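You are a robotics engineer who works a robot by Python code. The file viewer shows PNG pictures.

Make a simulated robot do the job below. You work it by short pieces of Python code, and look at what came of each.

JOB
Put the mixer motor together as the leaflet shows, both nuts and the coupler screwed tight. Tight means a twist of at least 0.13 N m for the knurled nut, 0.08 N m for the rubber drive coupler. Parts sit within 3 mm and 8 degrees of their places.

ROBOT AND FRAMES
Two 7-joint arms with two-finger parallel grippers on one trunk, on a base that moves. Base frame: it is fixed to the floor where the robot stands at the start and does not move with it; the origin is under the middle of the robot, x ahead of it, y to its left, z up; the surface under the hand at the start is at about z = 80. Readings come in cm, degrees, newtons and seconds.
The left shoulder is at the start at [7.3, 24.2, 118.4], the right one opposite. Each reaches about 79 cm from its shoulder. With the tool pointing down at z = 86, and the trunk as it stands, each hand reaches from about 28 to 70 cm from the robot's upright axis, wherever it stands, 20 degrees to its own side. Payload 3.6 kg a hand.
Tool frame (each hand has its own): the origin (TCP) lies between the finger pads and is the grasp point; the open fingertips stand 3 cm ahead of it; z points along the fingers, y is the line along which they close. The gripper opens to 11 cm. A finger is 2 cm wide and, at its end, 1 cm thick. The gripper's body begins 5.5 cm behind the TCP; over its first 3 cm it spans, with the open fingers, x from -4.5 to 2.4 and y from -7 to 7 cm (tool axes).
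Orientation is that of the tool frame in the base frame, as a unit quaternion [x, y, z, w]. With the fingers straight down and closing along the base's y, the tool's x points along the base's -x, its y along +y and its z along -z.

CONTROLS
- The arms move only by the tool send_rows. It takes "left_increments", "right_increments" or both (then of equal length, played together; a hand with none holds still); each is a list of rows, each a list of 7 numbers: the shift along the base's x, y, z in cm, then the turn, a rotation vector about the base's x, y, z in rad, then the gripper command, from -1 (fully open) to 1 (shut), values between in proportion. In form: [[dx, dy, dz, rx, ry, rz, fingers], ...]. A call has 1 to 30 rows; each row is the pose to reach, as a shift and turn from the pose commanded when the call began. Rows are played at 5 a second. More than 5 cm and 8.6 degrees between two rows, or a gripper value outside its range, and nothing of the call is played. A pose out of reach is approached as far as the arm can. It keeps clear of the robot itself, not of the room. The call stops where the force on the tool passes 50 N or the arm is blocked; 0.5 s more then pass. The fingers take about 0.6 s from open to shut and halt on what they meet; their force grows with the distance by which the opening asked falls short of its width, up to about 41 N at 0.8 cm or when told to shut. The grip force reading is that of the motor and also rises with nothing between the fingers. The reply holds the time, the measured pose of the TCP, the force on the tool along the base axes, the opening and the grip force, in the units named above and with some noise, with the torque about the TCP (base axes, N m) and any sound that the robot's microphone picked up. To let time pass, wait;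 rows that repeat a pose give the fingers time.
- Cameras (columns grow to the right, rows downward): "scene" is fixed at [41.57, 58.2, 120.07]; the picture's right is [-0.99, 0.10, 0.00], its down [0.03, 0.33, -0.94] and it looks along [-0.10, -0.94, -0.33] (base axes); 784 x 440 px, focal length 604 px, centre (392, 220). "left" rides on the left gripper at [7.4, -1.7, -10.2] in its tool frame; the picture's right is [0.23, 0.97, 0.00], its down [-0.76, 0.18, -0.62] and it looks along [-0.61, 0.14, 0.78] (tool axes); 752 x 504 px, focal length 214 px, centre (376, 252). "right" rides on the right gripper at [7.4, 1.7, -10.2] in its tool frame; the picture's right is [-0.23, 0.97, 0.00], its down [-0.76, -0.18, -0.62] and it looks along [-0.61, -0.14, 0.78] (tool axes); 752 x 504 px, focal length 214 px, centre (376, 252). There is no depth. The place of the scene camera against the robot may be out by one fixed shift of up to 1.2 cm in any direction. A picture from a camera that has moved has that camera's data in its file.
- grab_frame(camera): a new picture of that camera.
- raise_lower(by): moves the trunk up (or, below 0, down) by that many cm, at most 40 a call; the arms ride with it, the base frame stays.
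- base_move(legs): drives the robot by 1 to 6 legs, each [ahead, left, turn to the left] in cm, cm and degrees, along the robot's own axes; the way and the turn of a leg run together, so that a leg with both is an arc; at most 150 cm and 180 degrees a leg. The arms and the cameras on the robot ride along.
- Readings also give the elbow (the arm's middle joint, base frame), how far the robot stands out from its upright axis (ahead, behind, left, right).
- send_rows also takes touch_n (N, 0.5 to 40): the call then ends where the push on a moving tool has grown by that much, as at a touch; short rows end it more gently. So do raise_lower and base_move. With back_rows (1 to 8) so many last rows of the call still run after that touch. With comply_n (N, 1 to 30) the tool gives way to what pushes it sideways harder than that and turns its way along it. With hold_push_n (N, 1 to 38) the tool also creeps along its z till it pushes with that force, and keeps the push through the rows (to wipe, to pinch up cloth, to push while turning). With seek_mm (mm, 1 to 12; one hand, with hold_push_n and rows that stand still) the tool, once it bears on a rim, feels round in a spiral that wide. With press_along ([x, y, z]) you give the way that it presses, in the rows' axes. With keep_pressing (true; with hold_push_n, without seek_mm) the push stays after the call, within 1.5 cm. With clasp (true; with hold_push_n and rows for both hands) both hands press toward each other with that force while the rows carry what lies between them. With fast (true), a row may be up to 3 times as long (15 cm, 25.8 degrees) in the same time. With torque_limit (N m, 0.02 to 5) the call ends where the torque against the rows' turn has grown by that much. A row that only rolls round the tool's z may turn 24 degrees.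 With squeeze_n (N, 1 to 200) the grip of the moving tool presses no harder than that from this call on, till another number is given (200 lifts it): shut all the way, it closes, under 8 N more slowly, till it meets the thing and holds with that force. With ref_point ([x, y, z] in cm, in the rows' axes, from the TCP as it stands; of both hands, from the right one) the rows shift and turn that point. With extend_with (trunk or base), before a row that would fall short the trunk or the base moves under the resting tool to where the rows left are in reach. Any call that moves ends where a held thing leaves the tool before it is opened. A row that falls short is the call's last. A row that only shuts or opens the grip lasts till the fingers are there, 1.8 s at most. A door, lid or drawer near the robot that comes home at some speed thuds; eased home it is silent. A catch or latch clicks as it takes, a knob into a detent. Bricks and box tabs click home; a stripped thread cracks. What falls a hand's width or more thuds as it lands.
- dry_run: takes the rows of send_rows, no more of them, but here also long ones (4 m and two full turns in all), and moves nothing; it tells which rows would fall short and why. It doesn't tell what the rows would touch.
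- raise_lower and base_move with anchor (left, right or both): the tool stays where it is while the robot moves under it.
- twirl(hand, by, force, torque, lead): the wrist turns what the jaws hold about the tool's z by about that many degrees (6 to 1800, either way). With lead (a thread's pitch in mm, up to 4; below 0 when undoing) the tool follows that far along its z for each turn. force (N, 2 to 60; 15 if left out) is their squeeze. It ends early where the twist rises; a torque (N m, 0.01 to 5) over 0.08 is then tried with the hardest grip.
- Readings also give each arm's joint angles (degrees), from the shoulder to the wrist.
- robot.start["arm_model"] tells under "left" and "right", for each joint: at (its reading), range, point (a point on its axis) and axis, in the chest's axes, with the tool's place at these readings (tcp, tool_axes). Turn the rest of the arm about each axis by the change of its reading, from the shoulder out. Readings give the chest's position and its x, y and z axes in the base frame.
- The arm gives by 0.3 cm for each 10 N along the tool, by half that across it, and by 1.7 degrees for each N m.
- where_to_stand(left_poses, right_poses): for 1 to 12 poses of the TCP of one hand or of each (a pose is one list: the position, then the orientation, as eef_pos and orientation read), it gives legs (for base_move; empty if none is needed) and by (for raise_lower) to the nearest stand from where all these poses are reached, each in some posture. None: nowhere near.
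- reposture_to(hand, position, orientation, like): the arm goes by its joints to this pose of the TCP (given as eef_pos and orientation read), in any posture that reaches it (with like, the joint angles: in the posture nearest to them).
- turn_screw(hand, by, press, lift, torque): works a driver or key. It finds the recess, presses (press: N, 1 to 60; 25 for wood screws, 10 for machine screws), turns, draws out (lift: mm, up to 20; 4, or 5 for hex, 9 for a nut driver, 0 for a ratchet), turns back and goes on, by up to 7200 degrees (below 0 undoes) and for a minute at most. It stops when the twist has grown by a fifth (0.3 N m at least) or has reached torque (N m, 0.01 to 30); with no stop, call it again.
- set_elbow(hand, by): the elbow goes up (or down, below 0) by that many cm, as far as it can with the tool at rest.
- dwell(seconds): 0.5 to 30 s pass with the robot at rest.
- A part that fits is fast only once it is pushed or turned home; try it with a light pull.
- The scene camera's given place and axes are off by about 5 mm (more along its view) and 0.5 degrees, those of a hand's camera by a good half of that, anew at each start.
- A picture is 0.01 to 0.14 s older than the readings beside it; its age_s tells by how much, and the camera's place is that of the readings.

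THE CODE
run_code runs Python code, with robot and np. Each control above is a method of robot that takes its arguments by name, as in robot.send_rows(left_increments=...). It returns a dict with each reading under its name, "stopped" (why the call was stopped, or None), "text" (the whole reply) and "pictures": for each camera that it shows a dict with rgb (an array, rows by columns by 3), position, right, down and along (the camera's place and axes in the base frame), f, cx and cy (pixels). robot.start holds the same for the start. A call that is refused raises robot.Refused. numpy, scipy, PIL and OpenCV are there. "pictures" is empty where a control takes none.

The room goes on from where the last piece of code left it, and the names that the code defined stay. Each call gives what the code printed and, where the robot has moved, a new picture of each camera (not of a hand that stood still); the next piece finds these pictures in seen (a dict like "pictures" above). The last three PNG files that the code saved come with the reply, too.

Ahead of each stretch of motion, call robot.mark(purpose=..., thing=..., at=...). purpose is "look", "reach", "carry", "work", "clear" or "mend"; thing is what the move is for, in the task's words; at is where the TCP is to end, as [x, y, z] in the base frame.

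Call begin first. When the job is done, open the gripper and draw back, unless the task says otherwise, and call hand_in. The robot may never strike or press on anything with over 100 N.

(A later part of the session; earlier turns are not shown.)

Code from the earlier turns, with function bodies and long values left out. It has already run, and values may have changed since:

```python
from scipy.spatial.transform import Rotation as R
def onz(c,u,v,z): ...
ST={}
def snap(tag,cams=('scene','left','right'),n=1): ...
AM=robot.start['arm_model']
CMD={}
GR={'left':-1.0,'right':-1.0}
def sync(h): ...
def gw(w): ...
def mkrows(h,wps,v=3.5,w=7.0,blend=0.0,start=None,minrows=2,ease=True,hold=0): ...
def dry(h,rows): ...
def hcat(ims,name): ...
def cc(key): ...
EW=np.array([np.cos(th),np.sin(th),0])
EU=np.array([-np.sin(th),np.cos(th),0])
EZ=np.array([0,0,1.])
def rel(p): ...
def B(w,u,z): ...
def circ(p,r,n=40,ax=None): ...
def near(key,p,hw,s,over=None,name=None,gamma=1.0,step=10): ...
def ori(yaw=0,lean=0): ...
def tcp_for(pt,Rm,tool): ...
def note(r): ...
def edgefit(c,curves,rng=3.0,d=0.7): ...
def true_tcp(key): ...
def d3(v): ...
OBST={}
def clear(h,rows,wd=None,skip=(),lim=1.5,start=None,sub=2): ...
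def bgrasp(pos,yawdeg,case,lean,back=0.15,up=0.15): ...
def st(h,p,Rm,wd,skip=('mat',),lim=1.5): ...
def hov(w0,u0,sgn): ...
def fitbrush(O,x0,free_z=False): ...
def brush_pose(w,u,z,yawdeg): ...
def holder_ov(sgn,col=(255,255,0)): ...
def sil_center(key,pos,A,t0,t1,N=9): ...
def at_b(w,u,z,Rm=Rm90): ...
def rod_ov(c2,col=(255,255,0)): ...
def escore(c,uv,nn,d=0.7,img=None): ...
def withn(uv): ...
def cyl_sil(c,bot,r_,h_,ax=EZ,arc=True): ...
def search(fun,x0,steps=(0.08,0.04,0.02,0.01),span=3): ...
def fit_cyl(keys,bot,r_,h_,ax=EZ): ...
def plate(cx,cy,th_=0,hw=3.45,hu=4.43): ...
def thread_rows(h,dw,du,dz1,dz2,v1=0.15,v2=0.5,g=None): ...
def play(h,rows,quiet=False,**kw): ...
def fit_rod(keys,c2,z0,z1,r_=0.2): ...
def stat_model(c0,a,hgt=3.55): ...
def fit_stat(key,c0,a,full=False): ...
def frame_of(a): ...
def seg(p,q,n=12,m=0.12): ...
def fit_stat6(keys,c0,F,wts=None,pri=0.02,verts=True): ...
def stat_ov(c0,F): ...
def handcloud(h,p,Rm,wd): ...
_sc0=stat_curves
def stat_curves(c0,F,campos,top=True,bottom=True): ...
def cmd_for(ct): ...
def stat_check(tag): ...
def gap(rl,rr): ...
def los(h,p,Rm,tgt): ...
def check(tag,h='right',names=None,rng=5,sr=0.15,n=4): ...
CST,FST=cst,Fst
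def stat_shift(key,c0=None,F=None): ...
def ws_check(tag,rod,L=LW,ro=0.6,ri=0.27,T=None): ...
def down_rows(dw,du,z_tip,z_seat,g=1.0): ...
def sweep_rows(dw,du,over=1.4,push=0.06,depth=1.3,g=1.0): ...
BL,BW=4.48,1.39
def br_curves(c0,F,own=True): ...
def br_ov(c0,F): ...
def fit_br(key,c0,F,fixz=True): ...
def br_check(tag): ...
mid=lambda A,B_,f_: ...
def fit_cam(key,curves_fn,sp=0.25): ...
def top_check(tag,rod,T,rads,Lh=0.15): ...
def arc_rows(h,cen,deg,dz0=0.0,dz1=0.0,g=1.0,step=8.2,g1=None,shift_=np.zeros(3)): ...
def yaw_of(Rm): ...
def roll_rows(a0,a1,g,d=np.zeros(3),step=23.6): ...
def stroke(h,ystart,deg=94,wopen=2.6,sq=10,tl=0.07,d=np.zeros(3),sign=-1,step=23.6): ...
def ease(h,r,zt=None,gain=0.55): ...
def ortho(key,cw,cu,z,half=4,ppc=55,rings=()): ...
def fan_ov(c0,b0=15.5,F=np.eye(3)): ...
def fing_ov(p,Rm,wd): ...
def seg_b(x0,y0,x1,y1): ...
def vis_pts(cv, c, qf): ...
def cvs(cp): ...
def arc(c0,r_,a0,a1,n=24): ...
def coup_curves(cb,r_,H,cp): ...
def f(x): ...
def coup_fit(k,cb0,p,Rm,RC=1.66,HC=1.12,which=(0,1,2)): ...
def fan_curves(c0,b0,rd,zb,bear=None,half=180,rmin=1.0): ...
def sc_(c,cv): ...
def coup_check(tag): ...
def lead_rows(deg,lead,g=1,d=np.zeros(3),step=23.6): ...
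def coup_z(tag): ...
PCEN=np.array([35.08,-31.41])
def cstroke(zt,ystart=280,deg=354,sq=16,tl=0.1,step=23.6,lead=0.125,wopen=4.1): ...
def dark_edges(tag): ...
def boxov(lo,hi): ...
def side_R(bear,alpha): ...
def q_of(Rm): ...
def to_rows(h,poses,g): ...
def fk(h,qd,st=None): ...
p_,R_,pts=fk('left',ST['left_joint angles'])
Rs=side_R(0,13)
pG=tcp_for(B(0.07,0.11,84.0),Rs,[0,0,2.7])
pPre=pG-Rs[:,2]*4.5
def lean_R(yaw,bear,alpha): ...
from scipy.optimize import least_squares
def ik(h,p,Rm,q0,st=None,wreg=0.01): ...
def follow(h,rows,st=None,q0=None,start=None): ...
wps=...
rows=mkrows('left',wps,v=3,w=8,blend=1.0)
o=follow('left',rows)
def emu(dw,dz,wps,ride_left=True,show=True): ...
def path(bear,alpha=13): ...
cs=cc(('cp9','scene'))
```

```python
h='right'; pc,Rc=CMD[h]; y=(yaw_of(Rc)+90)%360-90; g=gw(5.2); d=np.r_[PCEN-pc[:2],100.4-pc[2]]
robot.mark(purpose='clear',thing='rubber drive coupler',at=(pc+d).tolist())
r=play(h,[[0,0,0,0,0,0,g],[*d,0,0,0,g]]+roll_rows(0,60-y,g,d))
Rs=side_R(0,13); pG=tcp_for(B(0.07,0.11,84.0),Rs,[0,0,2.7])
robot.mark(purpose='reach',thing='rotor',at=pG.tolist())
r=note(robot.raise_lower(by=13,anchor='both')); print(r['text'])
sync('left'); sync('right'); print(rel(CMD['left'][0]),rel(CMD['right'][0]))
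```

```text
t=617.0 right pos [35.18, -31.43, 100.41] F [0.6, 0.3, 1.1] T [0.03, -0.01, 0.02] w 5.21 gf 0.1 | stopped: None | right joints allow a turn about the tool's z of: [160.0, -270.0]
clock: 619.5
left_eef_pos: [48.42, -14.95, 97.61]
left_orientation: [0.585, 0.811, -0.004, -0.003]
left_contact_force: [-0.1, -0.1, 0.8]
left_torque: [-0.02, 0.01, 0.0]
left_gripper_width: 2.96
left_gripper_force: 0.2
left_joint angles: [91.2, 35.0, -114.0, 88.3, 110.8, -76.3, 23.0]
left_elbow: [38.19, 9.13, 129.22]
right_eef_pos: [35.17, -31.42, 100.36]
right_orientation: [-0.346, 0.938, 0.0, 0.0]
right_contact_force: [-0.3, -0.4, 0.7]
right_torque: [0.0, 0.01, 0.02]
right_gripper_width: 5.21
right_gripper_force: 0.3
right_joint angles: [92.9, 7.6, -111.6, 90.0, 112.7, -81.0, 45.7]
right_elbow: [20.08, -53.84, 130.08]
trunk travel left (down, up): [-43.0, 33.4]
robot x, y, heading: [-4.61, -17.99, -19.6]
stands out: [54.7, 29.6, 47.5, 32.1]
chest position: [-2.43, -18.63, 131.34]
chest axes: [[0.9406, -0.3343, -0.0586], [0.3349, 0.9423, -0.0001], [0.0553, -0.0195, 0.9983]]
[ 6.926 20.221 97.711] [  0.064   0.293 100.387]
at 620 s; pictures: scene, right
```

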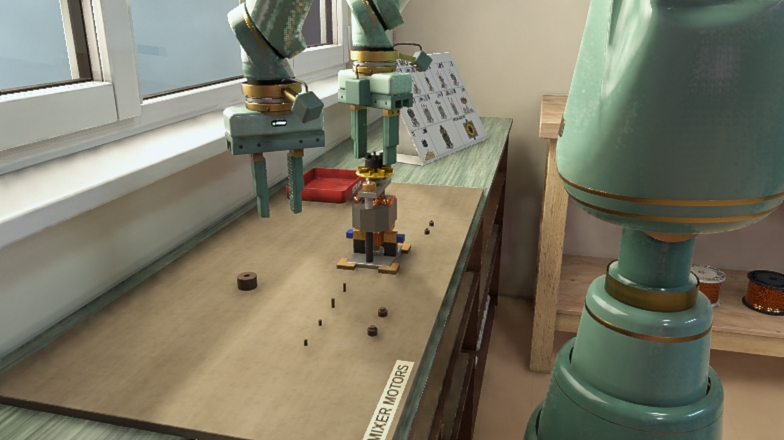

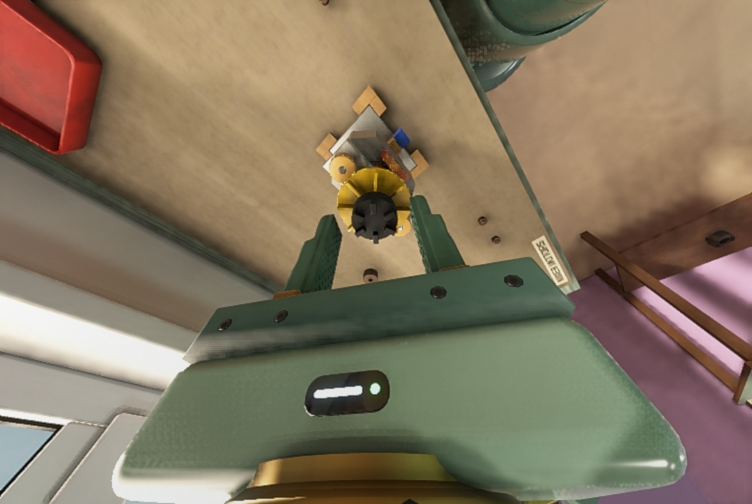

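```python
OBST['lcoilN']=('box',(-2.88,-1.7,85.95),(-2.15,1.8,86.9)); OBST['lcoilF']=('box',(2.2,-1.7,85.95),(2.93,1.8,86.9))
OBST['comm']=('cyl',0.07,0.11,1.14,83.45,85.9); OBST['ldome']=('cyl',0.07,0.11,1.6,85.9,86.9)
OBST['core']=('cyl',0.07,0.11,1.97,86.6,91.0); OBST['dome']=('cyl',0.07,0.11,1.2,86,92.05); OBST['coupP']=('cyl',0.07,0.11,1.65,96.2,98.1)
h='left'
for alpha,zc,zt in((12,84.0,2.7),(13,84.0,2.7),(14,83.95,2.75),(15,83.9,2.8)):
    Rs=side_R(0,alpha); pG=tcp_for(B(0.07,0.11,zc),Rs,[0,0,zt])
    print(alpha,zc,[(a,b) for a,b,c in clear(h,np.array([[0,0,0,0,0,0,gw(2.3)]]),lim=0.8,start=(pG,Rs))])
Rs=side_R(0,14); pG=tcp_for(B(0.07,0.11,83.95),Rs,[0,0,2.75]); pPre=pG-Rs[:,2]*6.0
g3=gw(2.9)
wps=[(B(-3.5,15,91),lean_R(-125,0,62),g3),(B(-8.0,10,87.6),lean_R(-170,0,30),g3),(B(-10.0,4.0,86.8),Rs,g3),(pPre-Rs[:,2]*1.2+EU*0.5,Rs,g3),(pPre,Rs,g3)]
rows=mkrows(h,wps,v=2.6,w=7.5,blend=1.3,hold=2); print(len(rows)); print(dry(h,rows)); print(clear(h,rows,lim=2.0))
print(gap(rows,np.array([[0,0,0,0,0,0,GR['right']]])))
o=follow('left',rows)
for i in range(1,len(rows),4): print(i,o[i][0].round(),round(o[i][1],2),'elbow',rel(o[i][2][3]).round(),'wrist',rel(o[i][2][5]).round())
print(dry(h,np.vstack([rows[:-2:2],to_rows(h,[(pPre,Rs),(pG,Rs)],g3)])))
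```

```text
12 84.0 [(0.01, ('comm', 'tip')), (0.15, ('lcoilN', 'fing')), (0.16, ('spL', 'tip')), (0.22, ('sock', 'tip')), (0.3, ('mat', 'conn')), (0.31, ('spR', 'tip')), (0.34, ('capN', 'fing')), (0.37, ('holdN', 'fing')), (0.37, ('holdN', 'tip')), (0.44, ('lcoilN', 'tip')), (0.52, ('ldome', 'tip')), (0.59, ('ldome', 'fing')), (0.61, ('rodL', 'tip')), (0.64, ('rodR', 'tip')), (0.73, ('dome', 'tip')), (0.75, ('shaft', 'tip'))]
13 84.0 [(0.01, ('comm', 'tip')), (0.1, ('lcoilN', 'fing')), (0.16, ('spL', 'tip')), (0.22, ('sock', 'tip')), (0.31, ('spR', 'tip')), (0.34, ('capN', 'fing')), (0.37, ('holdN', 'fing')), (0.37, ('holdN', 'tip')), (0.43, ('lcoilN', 'tip')), (0.46, ('mat', 'conn')), (0.49, ('ldome', 'tip')), (0.55, ('ldome', 'fing')), (0.61, ('rodL', 'tip')), (0.64, ('rodR', 'tip')), (0.71, ('dome', 'tip')), (0.75, ('shaft', 'tip'))]
14 83.95 [(0.01, ('comm', 'tip')), (0.09, ('lcoilN', 'fing')), (0.16, ('spL', 'tip')), (0.17, ('sock', 'tip')), (0.31, ('spR', 'tip')), (0.34, ('capN', 'fing')), (0.37, ('holdN', 'fing')), (0.37, ('holdN', 'tip')), (0.42, ('lcoilN', 'tip')), (0.51, ('ldome', 'tip')), (0.57, ('ldome', 'fing')), (0.58, ('mat', 'conn')), (0.61, ('rodL', 'tip')), (0.64, ('rodR', 'tip')), (0.74, ('dome', 'tip')), (0.75, ('shaft', 'tip'))]
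15 83.9 [(0.01, ('comm', 'tip')), (0.08, ('lcoilN', 'fing')), (0.13, ('sock', 'tip')), (0.16, ('spL', 'tip')), (0.31, ('spR', 'tip')), (0.34, ('capN', 'fing')), (0.37, ('holdN', 'fing')), (0.37, ('holdN', 'tip')), (0.41, ('lcoilN', 'tip')), (0.53, ('ldome', 'tip')), (0.59, ('ldome', 'fing')), (0.61, ('rodL', 'tip')), (0.64, ('rodR', 'tip')), (0.7, ('mat', 'conn')), (0.75, ('shaft', 'tip')), (0.76, ('dome', 'tip'))]
26
every row is in reach
[(0.99, ('capN', 'tip'), 26.0), (1.87, ('holdN', 'tip'), 24.0)]
[8.6, 8.2, 8.2, 7.8, 6.9, 5.8, 4.9, 4.5, 5.0, 5.5, 4.6, 4.6, 4.5, 4.8, 5.0, 5.3, 6.3, 7.5, 9.0, 10.3, 10.5, 10.8, 10.9, 10.9, 10.9, 10.9]
1 [  91.   35. -115.   93.  105.  -75.   22.] 0.0 elbow [-11.  40. 129.] wrist [  5.  19. 116.]
5 [  88.   35. -119.  107.   80.  -75.   18.] 0.0 elbow [-11.  40. 127.] wrist [ -3.  16. 113.]
9 [  84.   34. -125.  117.   56.  -78.   13.] 0.0 elbow [-11.  39. 125.] wrist [-10.  15. 109.]
13 [  77.   24. -132.  118.   42.  -98.   15.] 0.0 elbow [-10.  35. 121.] wrist [-17.  12. 104.]
17 [  66.   14. -139.  111.   37. -123.   13.] 0.0 elbow [-11.  30. 115.] wrist [-24.  10.  98.]
21 [  51.   -0. -137.   90.   35. -142.    9.] 0.0 elbow [-16.  22. 109.] wrist [-28.   2.  91.]
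25 [  52.   -4. -137.   85.   36. -138.    7.] 0.0 elbow [-16.  20. 109.] wrist [-27.   0.  91.]
every row is in reach
at 620 s; pictures: scene
```

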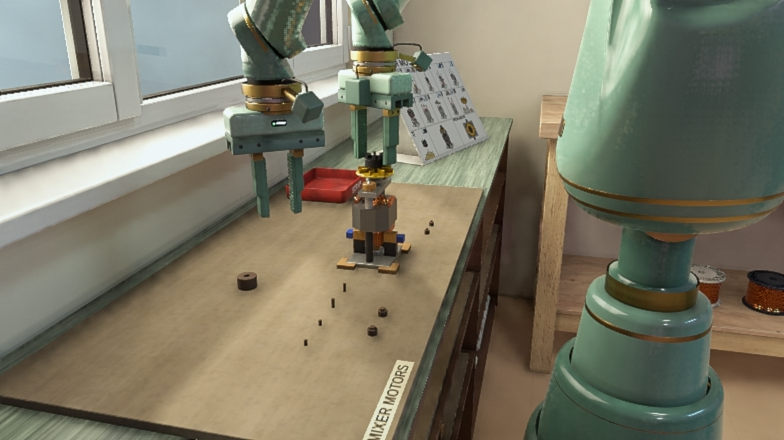

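```python
r=play('left',rows); print(r.get('heard'),r['left_joint angles'],rel(np.array(r['left_elbow'])))
snap('ro0',n=4); k=('ro0','left'); p,Rm=true_tcp(k); print('tcp',rel(p).round(2),'cmd',rel(CMD['left'][0]).round(2),'eef',rel(np.array(r['left_eef_pos'])).round(2),'z axis',d3(Rm[:,2]).round(3),'y axis',d3(Rm[:,1]).round(3))
def hand_ov(p,Rm,wd):
    o=[]
    for s in(-1,1):
        for y in(s*wd/2,s*(wd/2+1.0)):
            o.append((np.array([p+Rm@np.array(v) for v in((-1.05,y,0.5),(-1.05,y,3.2),(1.05,y,3.2),(1.05,y,0.5))]),(255,0,255)))
    o.append((np.array([p+Rm@np.array(v) for v in((-2.4,2.5,-5.5),(-4.5,2.5,-5.5),(-4.5,2.5,-9.5))]),(255,255,0)))
    return o
mot=[circ(B(0.07,0.11,83.45),1.14),circ(B(0.07,0.11,82.6),1.15)]+[(a,(255,0,0)) for n_ in('holdN','capN','lcoilN') for a in boxov(*OBST[n_][1:])]+[(circ(B(OBST[n_][1],OBST[n_][2],81.78),0.55),(0,255,255)) for n_ in('spL','spR')]
hv=hand_ov(p,Rm,r['left_gripper_width'])
hcat([near(('ro0','scene'),B(-7,0,85),(75,45),9,mot+hv,gamma=0.8)],'z.png')
hcat([near(k,B(-3,0,84.5),(70,60),6,mot+hv,gamma=0.7),near(k,B(-3,0,84.5),(70,60),6,None,gamma=0.7)],'z2.png')
```

```text
t=625.3 left pos [27.28, -28.78, 86.1] F [0.0, 0.1, 0.5] T [0.03, 0.01, -0.01] w 2.96 gf 0.1 | stopped: None | left joints allow a turn about the tool's z of: [190.0, -230.0]
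None [45.1, 1.8, -127.0, 84.6, 19.1, -130.4, -7.2] [-18.009  22.608 106.78 ]
tcp [-8.4  -0.19 86.12] cmd [-8.42  0.11 86.07] eef [-8.28  0.06 86.1 ] z axis [ 0.969  0.    -0.249] y axis [ 0.001 -1.     0.003]
at 625 s; pictures: scene, left, z.png, z2.png
```

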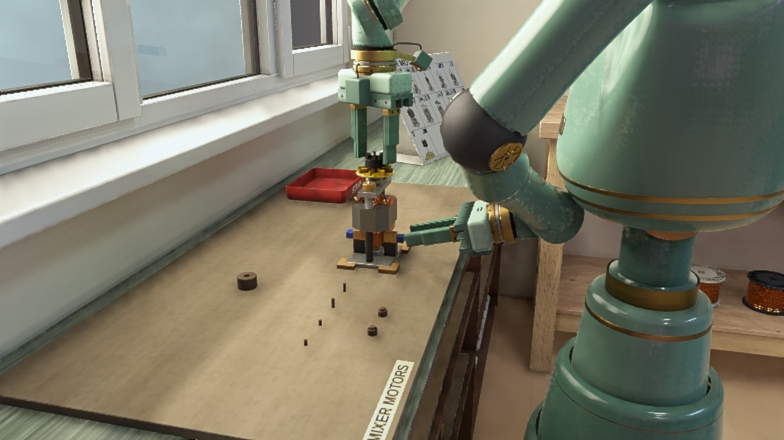

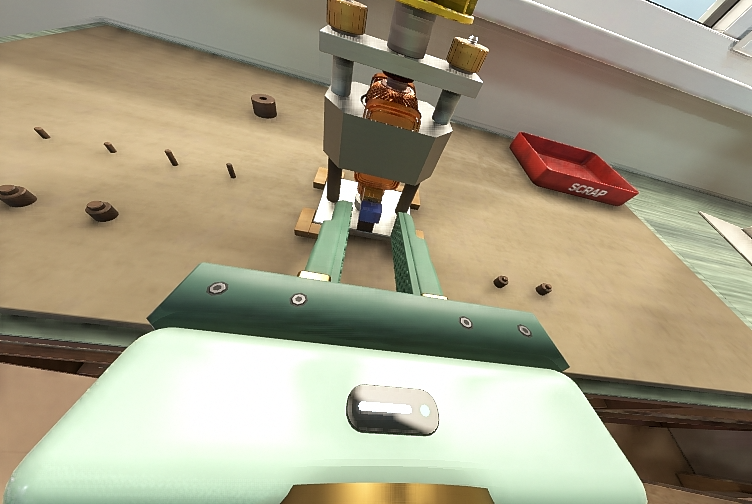

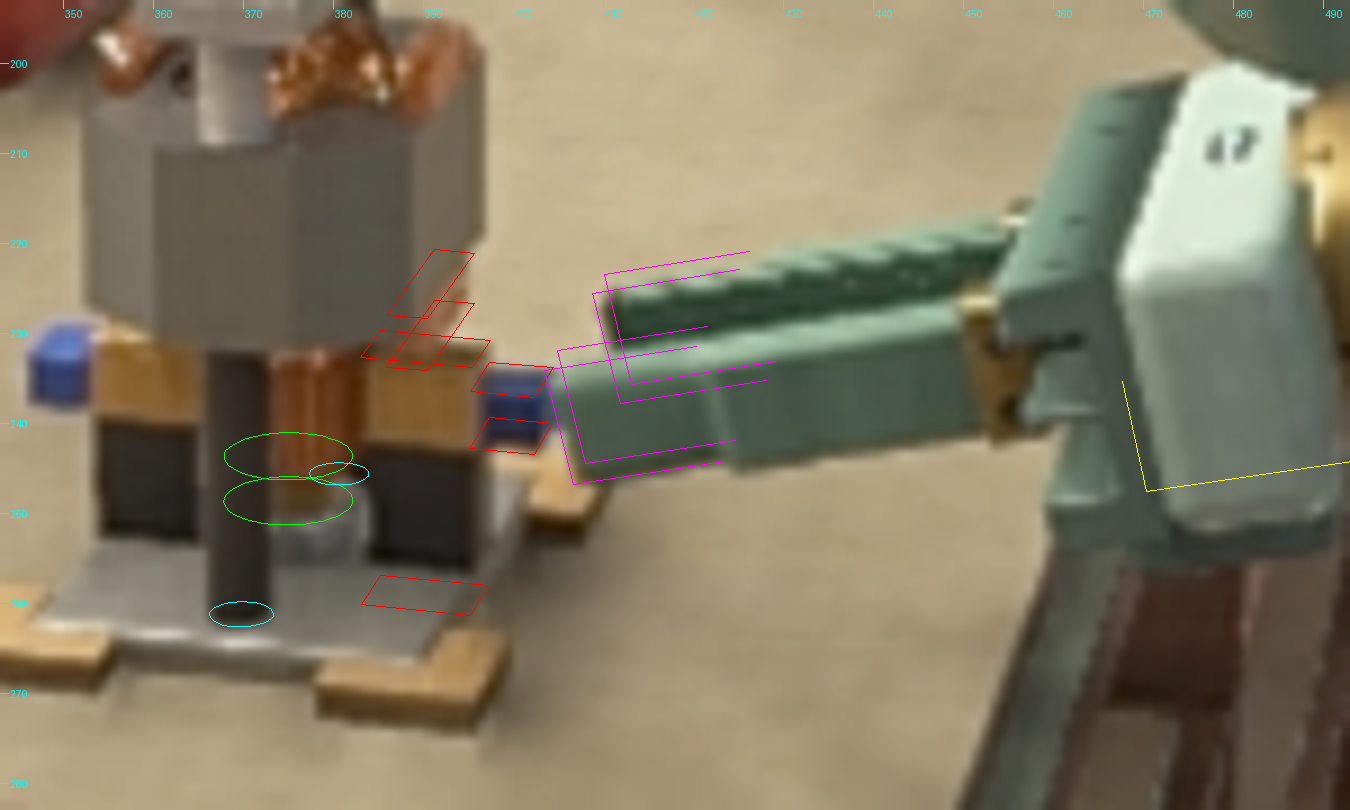

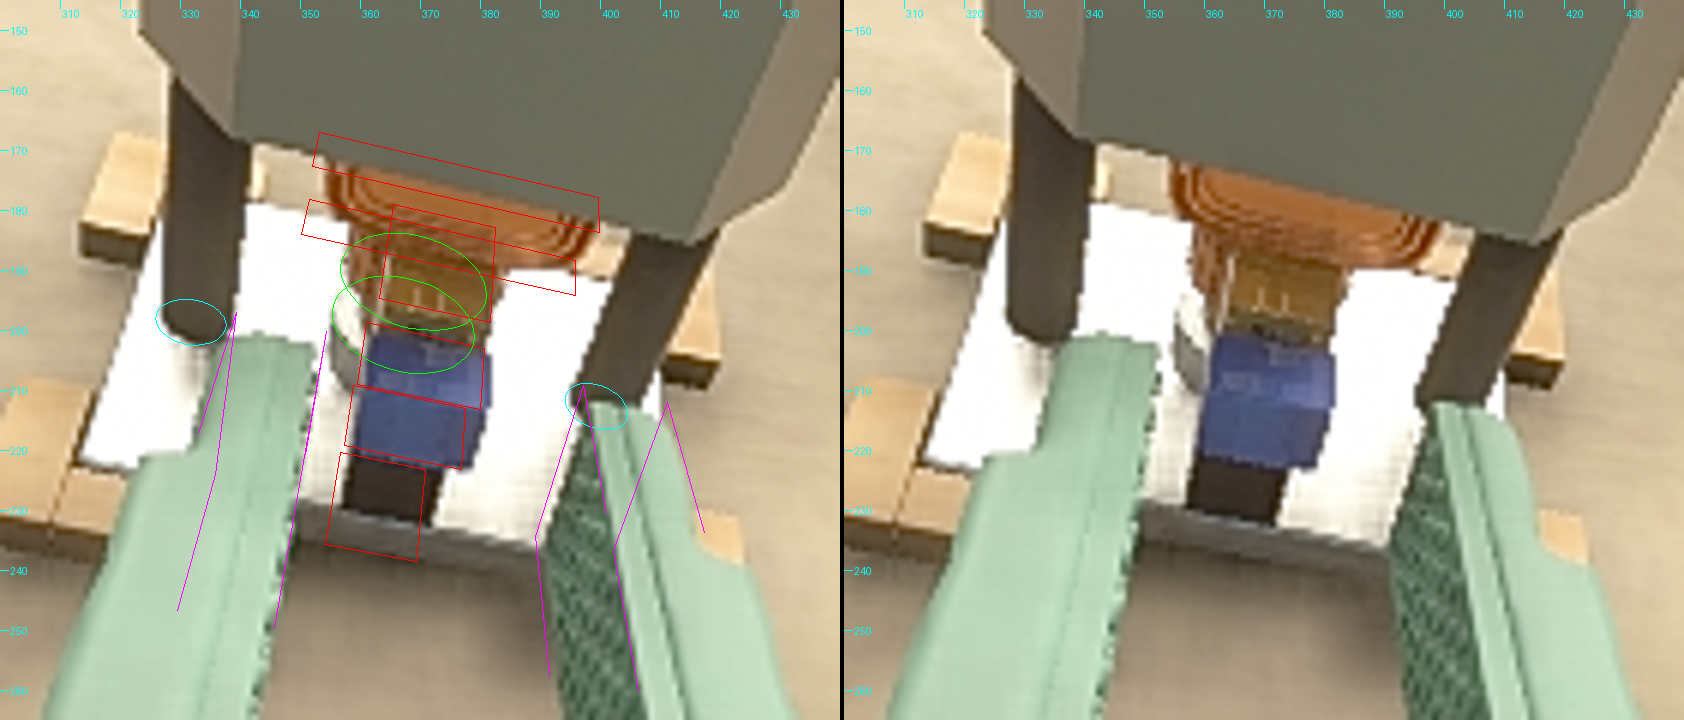

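```python
def sil(w,u,r_,z0,z1,cp):
    v=np.array([w,u])-rel(cp)[:2]; n=np.array([-v[1],v[0]])/np.linalg.norm(v)
    return [seg(B(w+s*r_*n[0],u+s*r_*n[1],z0),B(w+s*r_*n[0],u+s*r_*n[1],z1)) for s in(-1,1)]
def front_cvs(cp):
    P=lambda x,y,z:CST+FST@np.array([x,y,z])
    return sil(0.08,-3.28,0.55,82.2,84.6,cp)+sil(0.05,3.5,0.55,82.2,84.6,cp)+sil(0.08,-3.28,0.55,90.7,91.8,cp)+sil(0.05,3.5,0.55,90.7,91.8,cp)+_sc0(CST,FST,cp)[3:]+[seg_b(-BL,BW,BL,BW)]
c=cc(k)
for nm,cv in(('spR',sil(0.08,-3.28,0.55,82.2,84.6,c['position'])),('spL',sil(0.05,3.5,0.55,82.2,84.6,c['position']))): print(nm,edgefit(c,cv,3))
p,Rm=fit_cam(k,front_cvs); print('tcp',rel(p).round(2),'tip',rel(p+Rm[:,2]*3.15).round(2))
hv=hand_ov(p,Rm,r['left_gripper_width'])
hcat([near(k,B(-2,0,88),(90,115),4.2,front_cvs(cc(k)['position']),gamma=0.7),near(k,B(-3,0,84.5),(55,50),8,mot+hv+front_cvs(cc(k)['position'])[:4],gamma=0.7)],'z.png')
kr=('ro0','right'); near(kr,B(-4.5,0,85),(45,40),9,mot+hv,name='z2.png',gamma=0.8)
```

```text
spR [0.5 3.2]
spL [1.6 3.5]
camera shift [0.04 0.15 0.01]
tcp [-8.36 -0.04 86.13] tip [-5.31 -0.04 85.35]
at 625 s; pictures: z.png, z2.png
```

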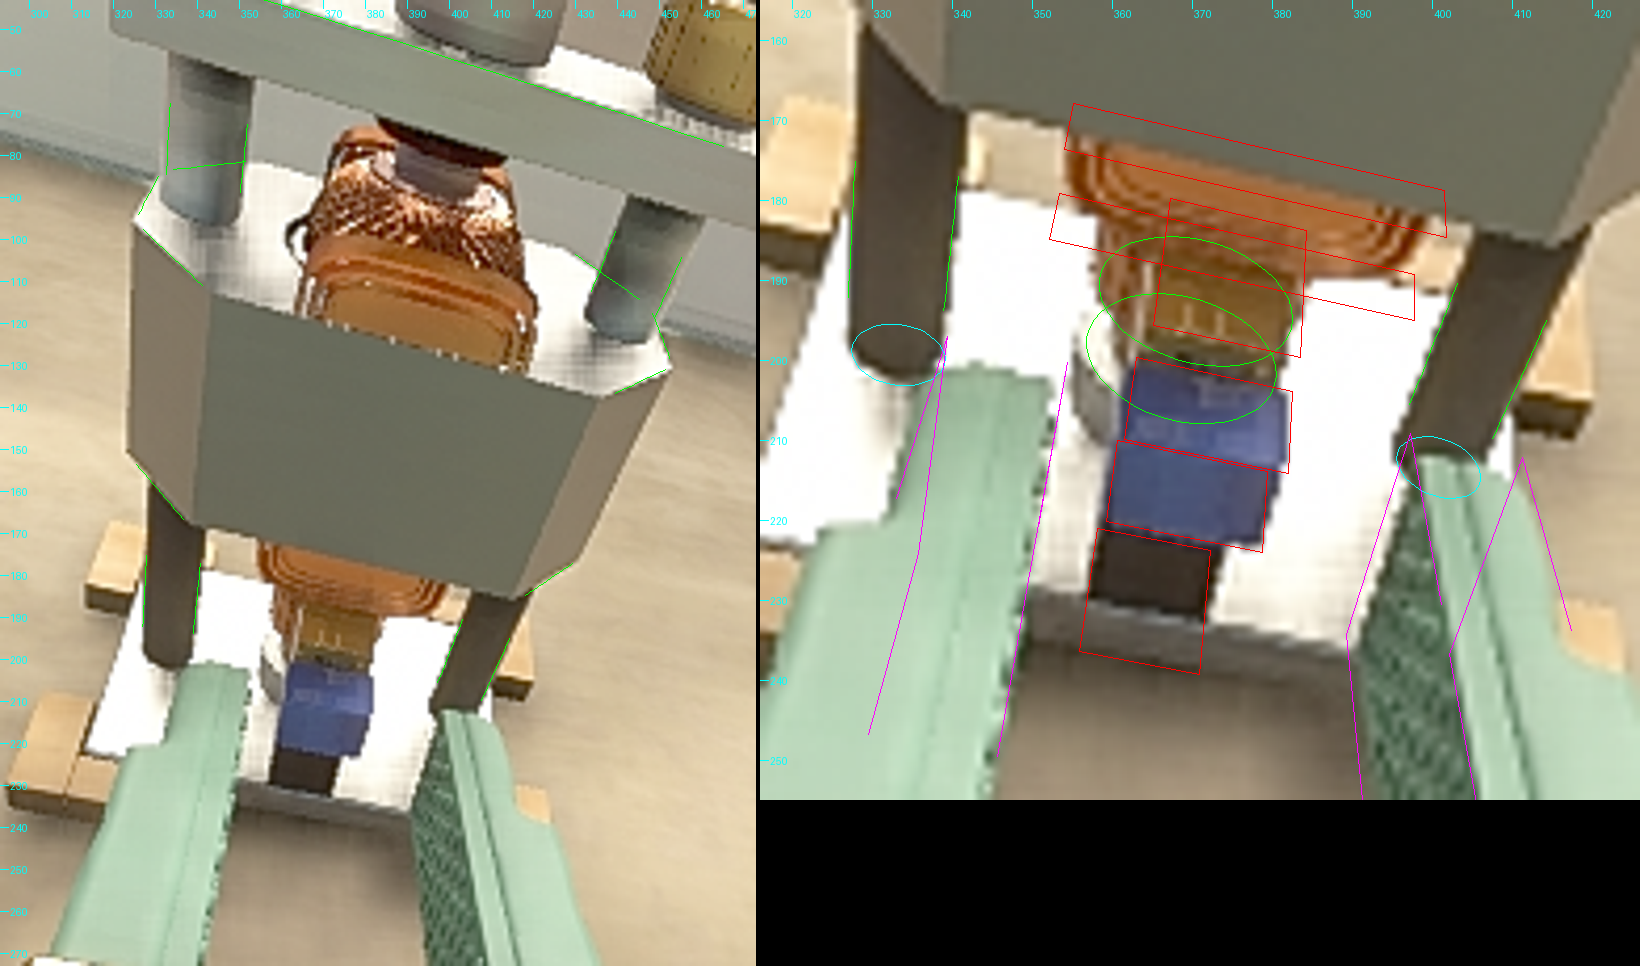

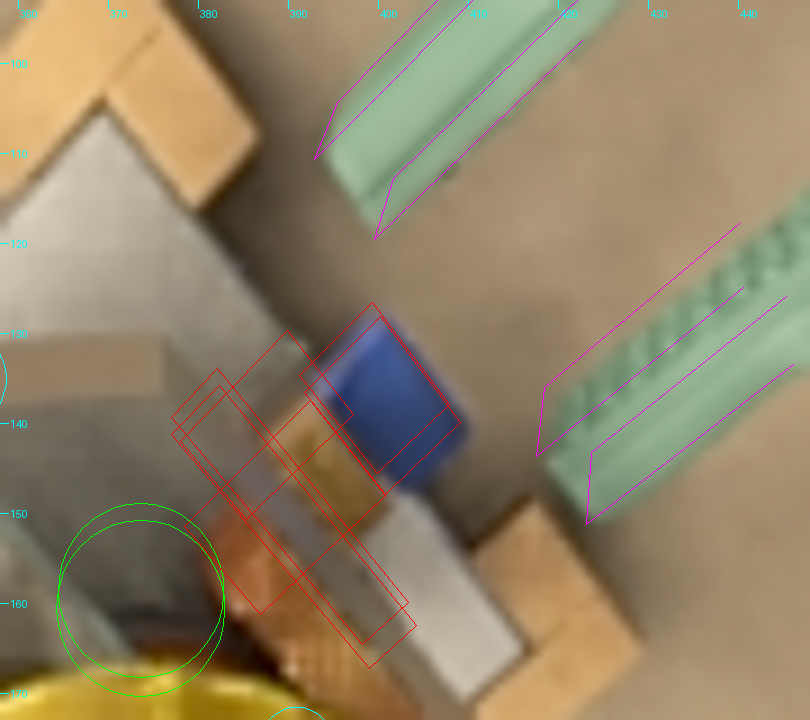

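```python
D=5.77*EW+0.08*EU-1.43*EZ; g=gw(2.72)
fr=[0.0,0.07,0.16,0.26,0.36,0.46,0.55,0.64,0.72,0.79,0.85,0.9,0.94,0.98,1.0,1.0]
rows=np.array([[*((D-0.08*EU)*f_+0.08*EU),0,0,0,g] for f_ in fr])
r=play('left',rows,touch_n=3); print(r.get('heard'),d3(np.array(r['left_contact_force'])))
snap('ro1',n=4); k=('ro1','left')
def front_cvs2(cp): return sil(0.08,-3.28,0.55,90.7,91.6,cp)+sil(0.05,3.5,0.55,90.7,91.6,cp)+_sc0(CST,FST,cp)[3:]
p,Rm=fit_cam(k,front_cvs2); print('tcp',rel(p).round(2),'eef',rel(np.array(r['left_eef_pos'])).round(2),'tip',rel(p+Rm[:,2]*3.15).round(2))
hv=hand_ov(p,Rm,r['left_gripper_width'])
hcat([near(('ro1','scene'),B(-4,0,85),(60,36),11,None,gamma=0.7)],'z.png')
hcat([near(k,B(-3,0,86),(100,90),4,mot+hv+front_cvs2(cc(k)['position']),gamma=0.7),near(k,B(-3,0,84.5),(55,50),7,None,gamma=0.7)],'z2.png')
```

```text
t=629.2 left pos [32.83, -30.61, 84.59] F [0.3, 0.1, 0.8] T [0.03, -0.02, 0.0] w 2.68 gf 0.0 | stopped: None | left joints allow a turn about the tool's z of: [170.0, -230.0]
None [0.249 0.194 0.8  ]
camera shift [-0.07 -0.03  0.12]
tcp [-2.69  0.12 84.67] eef [-2.43  0.19 84.59] tip [ 0.37  0.12 83.91]
at 629 s; pictures: scene, left, z.png, z2.png
```

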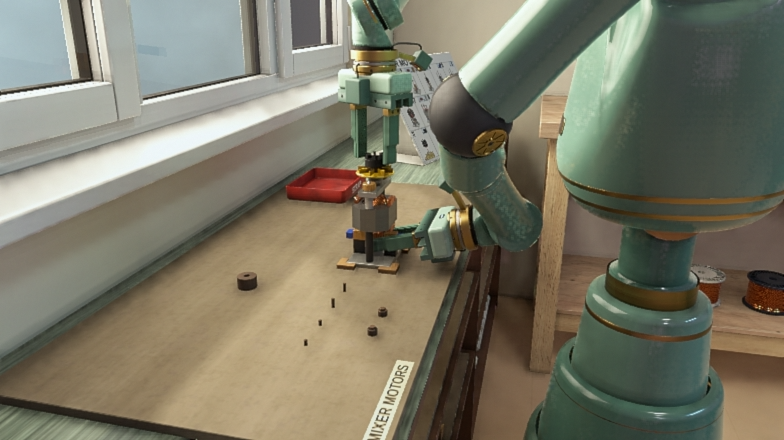

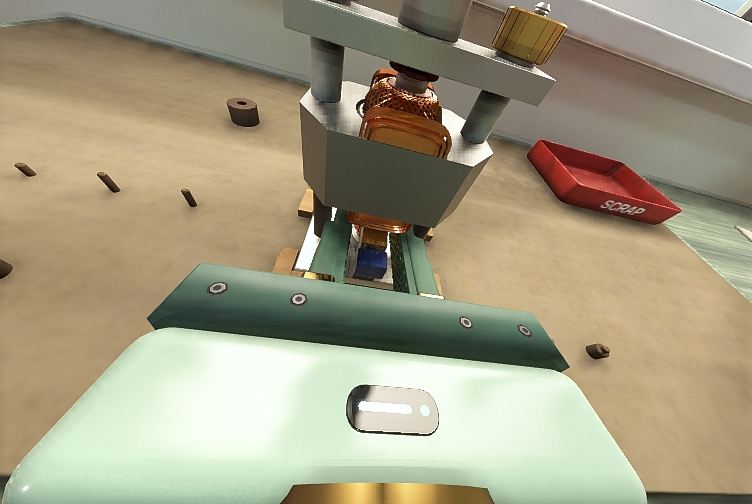

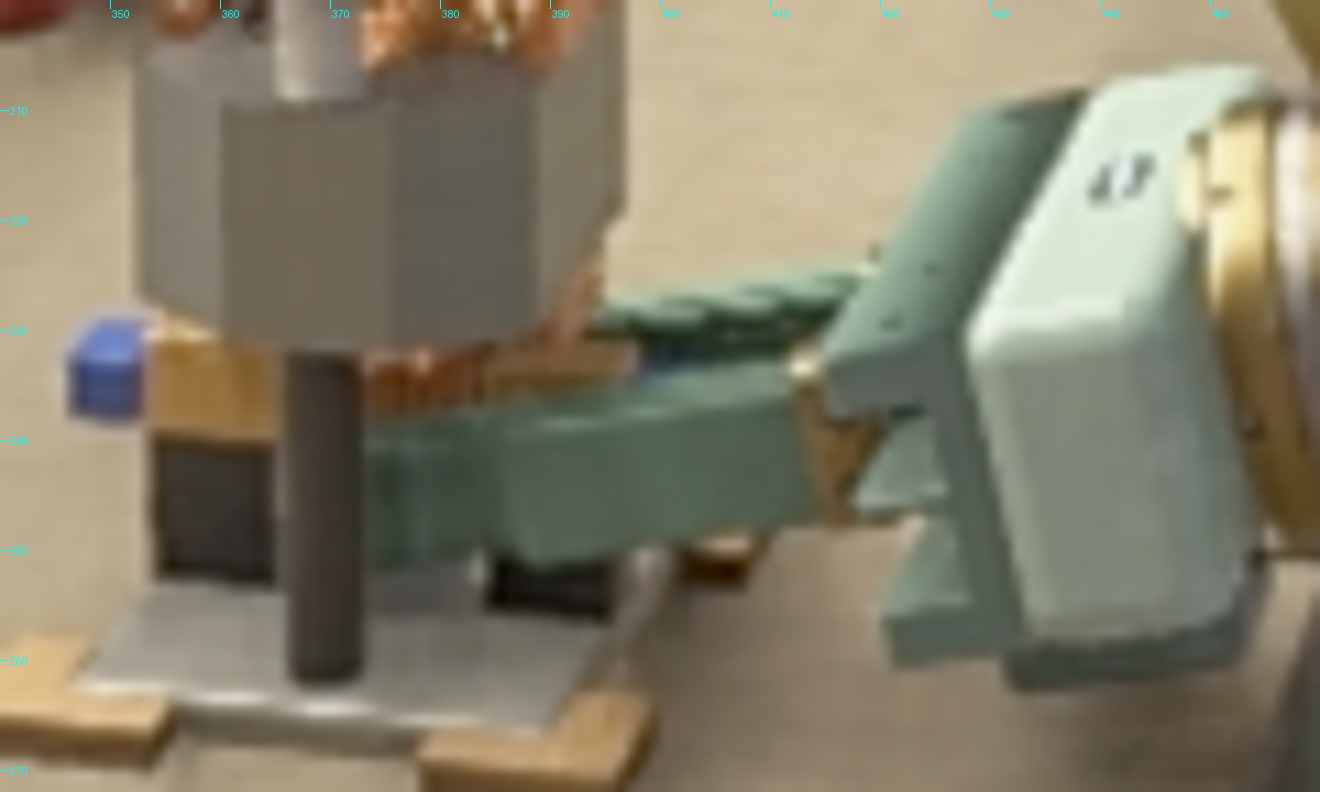

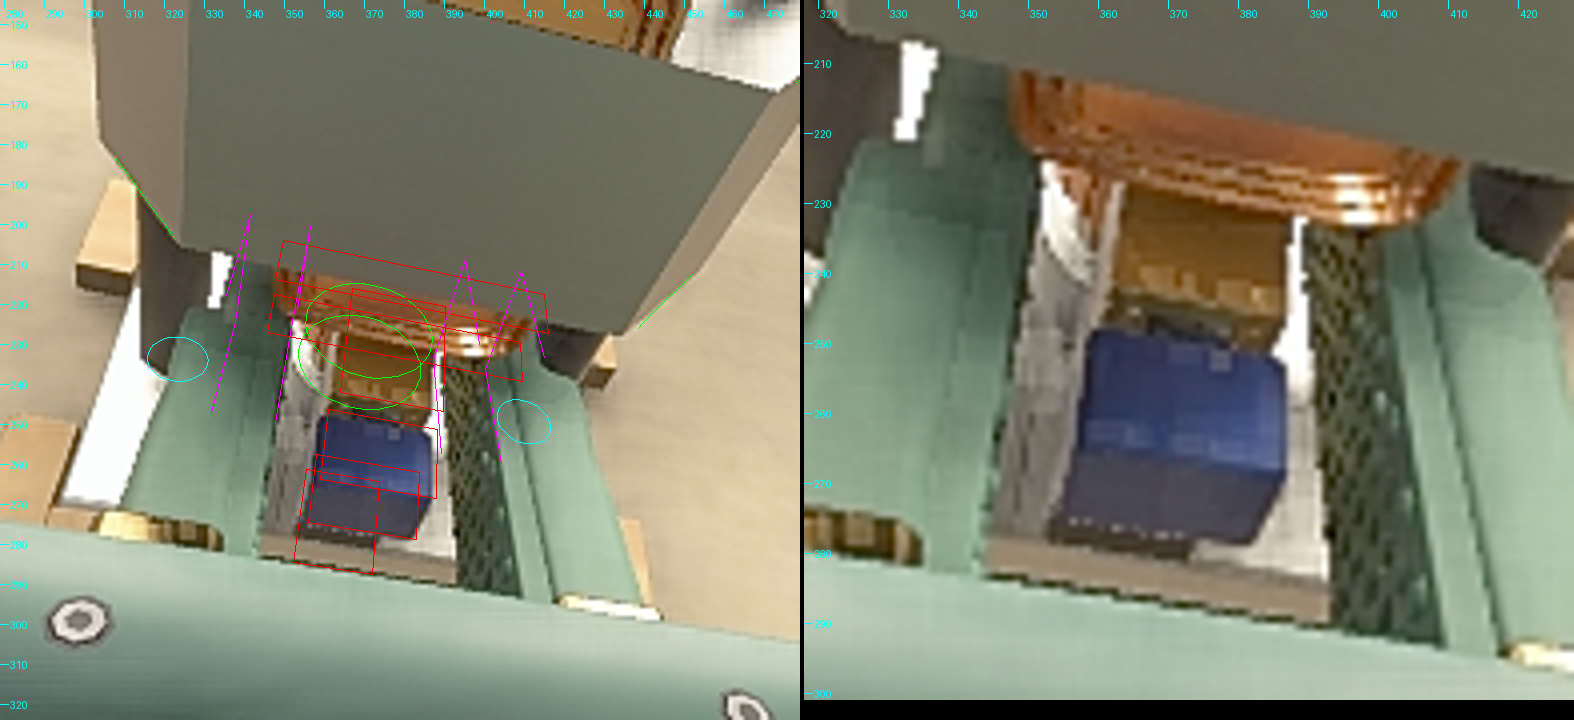

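```python
robot.mark(purpose='work',thing='rotor',at=(CMD['left'][0]+0.12*EW).tolist())
d=0.12*EW+0.04*EZ-0.04*EU
r=play('left',[[*d,0,0,0,GR['left']],[*d,0,0,0,1],[*d,0,0,0,1],[*d,0,0,0,1]],squeeze_n=32); print(r.get('heard'),d3(np.array(r['left_contact_force'])),r['left_torque'])
snap('ro2',n=3)
hcat([near(('ro2','scene'),B(-2,0,85),(36,30),11,None,gamma=0.7),near(('ro2','left'),B(-3,0,84.5),(55,50),6.6,None,gamma=0.7)],'z.png')
```

```text
t=630.2 left pos [32.68, -30.52, 84.59] F [-0.7, 0.7, 1.3] T [0.06, -0.02, 0.01] w 2.47 gf 32.2 | stopped: None | left joints allow a turn about the tool's z of: [170.0, -230.0]
None [-0.894  0.426  1.3  ] [0.06, -0.02, 0.01]
at 630 s; pictures: scene, z.png
```

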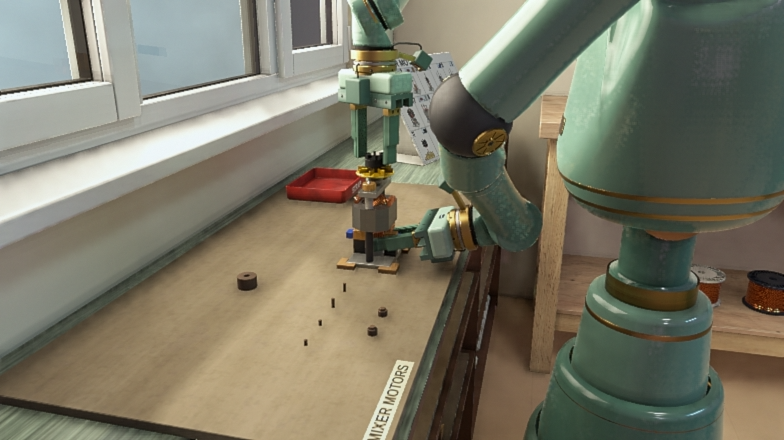

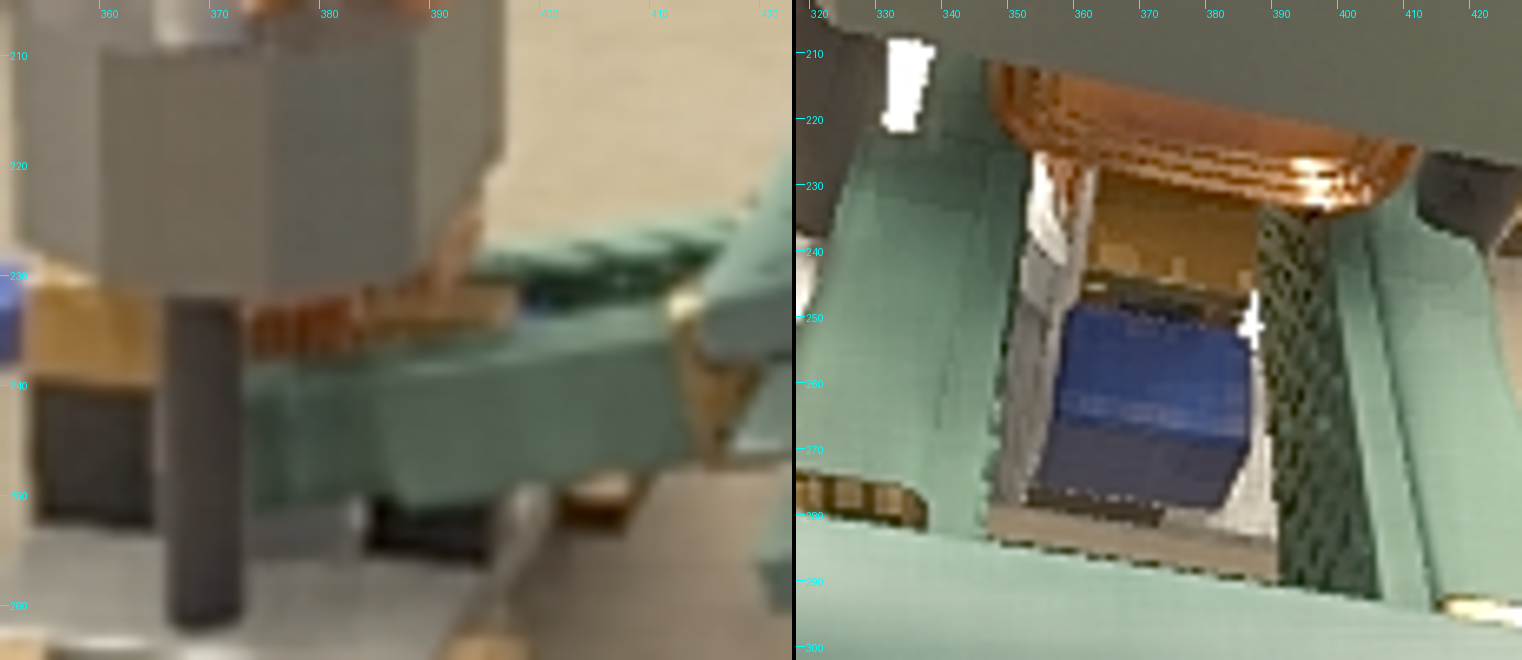

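```python
h='right'; pc,Rc=CMD[h]; pe=np.array(r['right_eef_pos']); print(pc,pe)
d=np.r_[PCEN-pe[:2],99.72-pe[2]]
robot.mark(purpose='work',thing='rubber drive coupler',at=[*PCEN,99.7])
r=play(h,[[*(d*0.6),0,0,0,gw(4.2)],[*d,0,0,0,gw(3.9)],[*d,0,0,0,1],[*d,0,0,0,1],[*d,0,0,0,1]],squeeze_n=30)
print('F',d3(np.array(r['right_contact_force'])),'left T',r['left_torque'],'left F',d3(np.array(r['left_contact_force'])))
rows=lead_rows(-130,0.06,step=5); rows=np.vstack([rows,rows[-1:],rows[-1:]])
r=play(h,rows,torque_limit=0.1)
print('yaw',yaw_of(CMD[h][1]),'left T',r['left_torque'],'left F',d3(np.array(r['left_contact_force'])),r['left_gripper_width'],r.get('heard'))
snap('ro3',n=3)
hcat([near((t,'left'),B(-1,0,91.3),(60,40),6,None,gamma=0.8) for t in('ro2','ro3')],'z.png')
```

```text
[ 35.218 -31.348 100.387] [ 35.04 -31.35 100.39]
t=631.8 right pos [35.14, -31.45, 99.65] F [-0.6, 1.8, -0.4] T [0.16, 0.05, -0.01] w 3.18 gf 24.8 | stopped: None | right joints allow a turn about the tool's z of: [150.0, -220.0]
F [-1.166  1.496 -0.4  ] left T [0.07, 0.03, 0.0] left F [-0.316 -0.006  2.4  ]
t=633.0 right pos [35.14, -31.47, 99.65] F [-1.3, 0.8, 1.3] T [0.0, -0.01, -0.11] w 3.18 gf 24.3 | stopped: stopped in row 3 (right hand): the torque grew by the amount asked; the commanded pose is now the measured one | right joints allow a turn about the tool's z of: [140.0, -230.0] / stopped in row 3 (right hand): the torque grew by the amount asked; the commanded pose is now the measured one
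yaw 50.1692885835638 left T [-0.02, -0.03, 0.07] left F [-0.128  0.061  1.9  ] 2.47 None
at 633 s; pictures: scene, right, z.png
```

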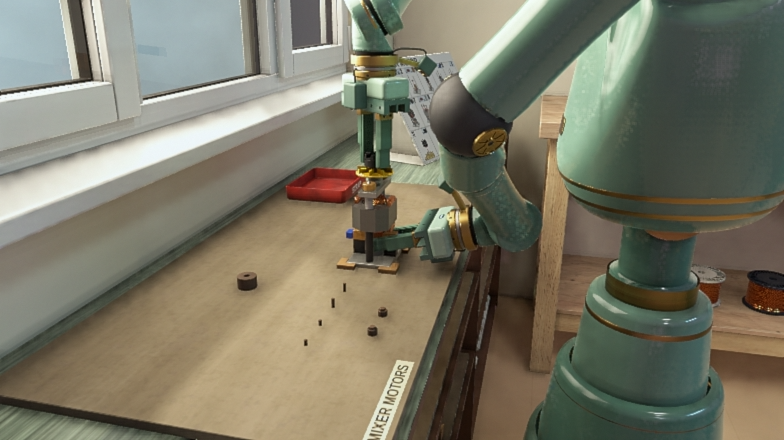

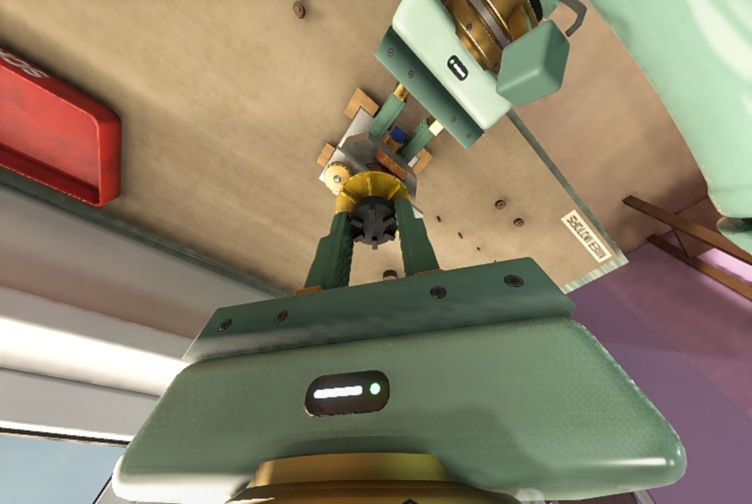

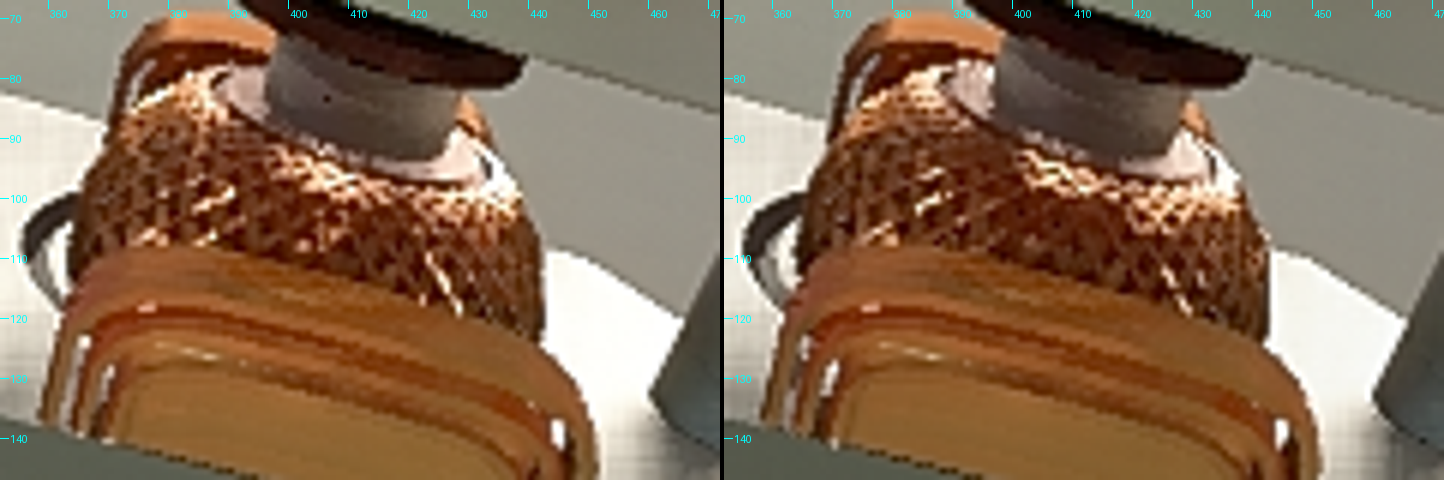

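```python
rows=[[0,0,0,*(EZ*np.radians(-a)),1] for a in (1,2,3,3,3,3,3)]
r=play(h,rows,quiet=True,torque_limit=0.35)
print('right T',r['right_torque'],'F',d3(np.array(r['right_contact_force'])),'left T',r['left_torque'],'F',d3(np.array(r['left_contact_force'])),r['stopped'],r.get('heard'),yaw_of(CMD[h][1]),r['right_gripper_force'])
snap('ro4',n=3)
```

```text
right T [0.01, 0.01, 0.1] F [-0.699  0.177 -1.1  ] left T [0.0, 0.01, -0.09] F [-0.206  0.882  2.3  ] None None 47.1692885835638 24.8
at 634 s; pictures: scene
```

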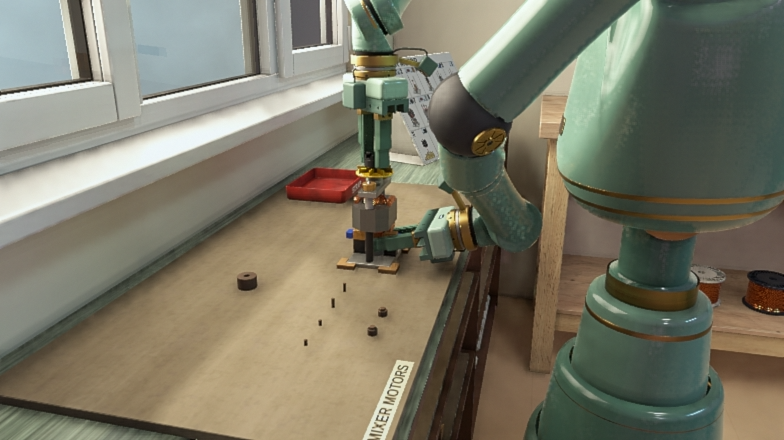

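```python
rows=[[0,0,0,*(EZ*np.radians(-a)),1] for a in (1.5,3,4.5,6,6,6,6,6)]
r=play(h,rows,quiet=True,torque_limit=0.14)
print('right T',r['right_torque'],'F',d3(np.array(r['right_contact_force'])),'left T',r['left_torque'],'F',d3(np.array(r['left_contact_force'])),r['stopped'],r.get('heard'),yaw_of(CMD[h][1]),r['right_gripper_force'],r['left_gripper_width'])
snap('ro5',n=3)
hcat([near((t,'left'),B(-1,0,91.3),(50,30),5,None,gamma=0.8) for t in('ro3','ro4','ro5')],'z.png')
hcat([near((t,'right'),B(0,0,97),(45,45),5.5,None,gamma=0.6) for t in('ro3','ro4','ro5')],'z2.png')
```

```text
right T [0.01, -0.02, 0.09] F [-0.882 -0.206  0.2  ] left T [-0.03, -0.03, -0.12] F [-0.012  0.632  1.9  ] None None 41.1692885835638 24.9 2.47
at 636 s; pictures: scene, right, z.png, z2.png
```

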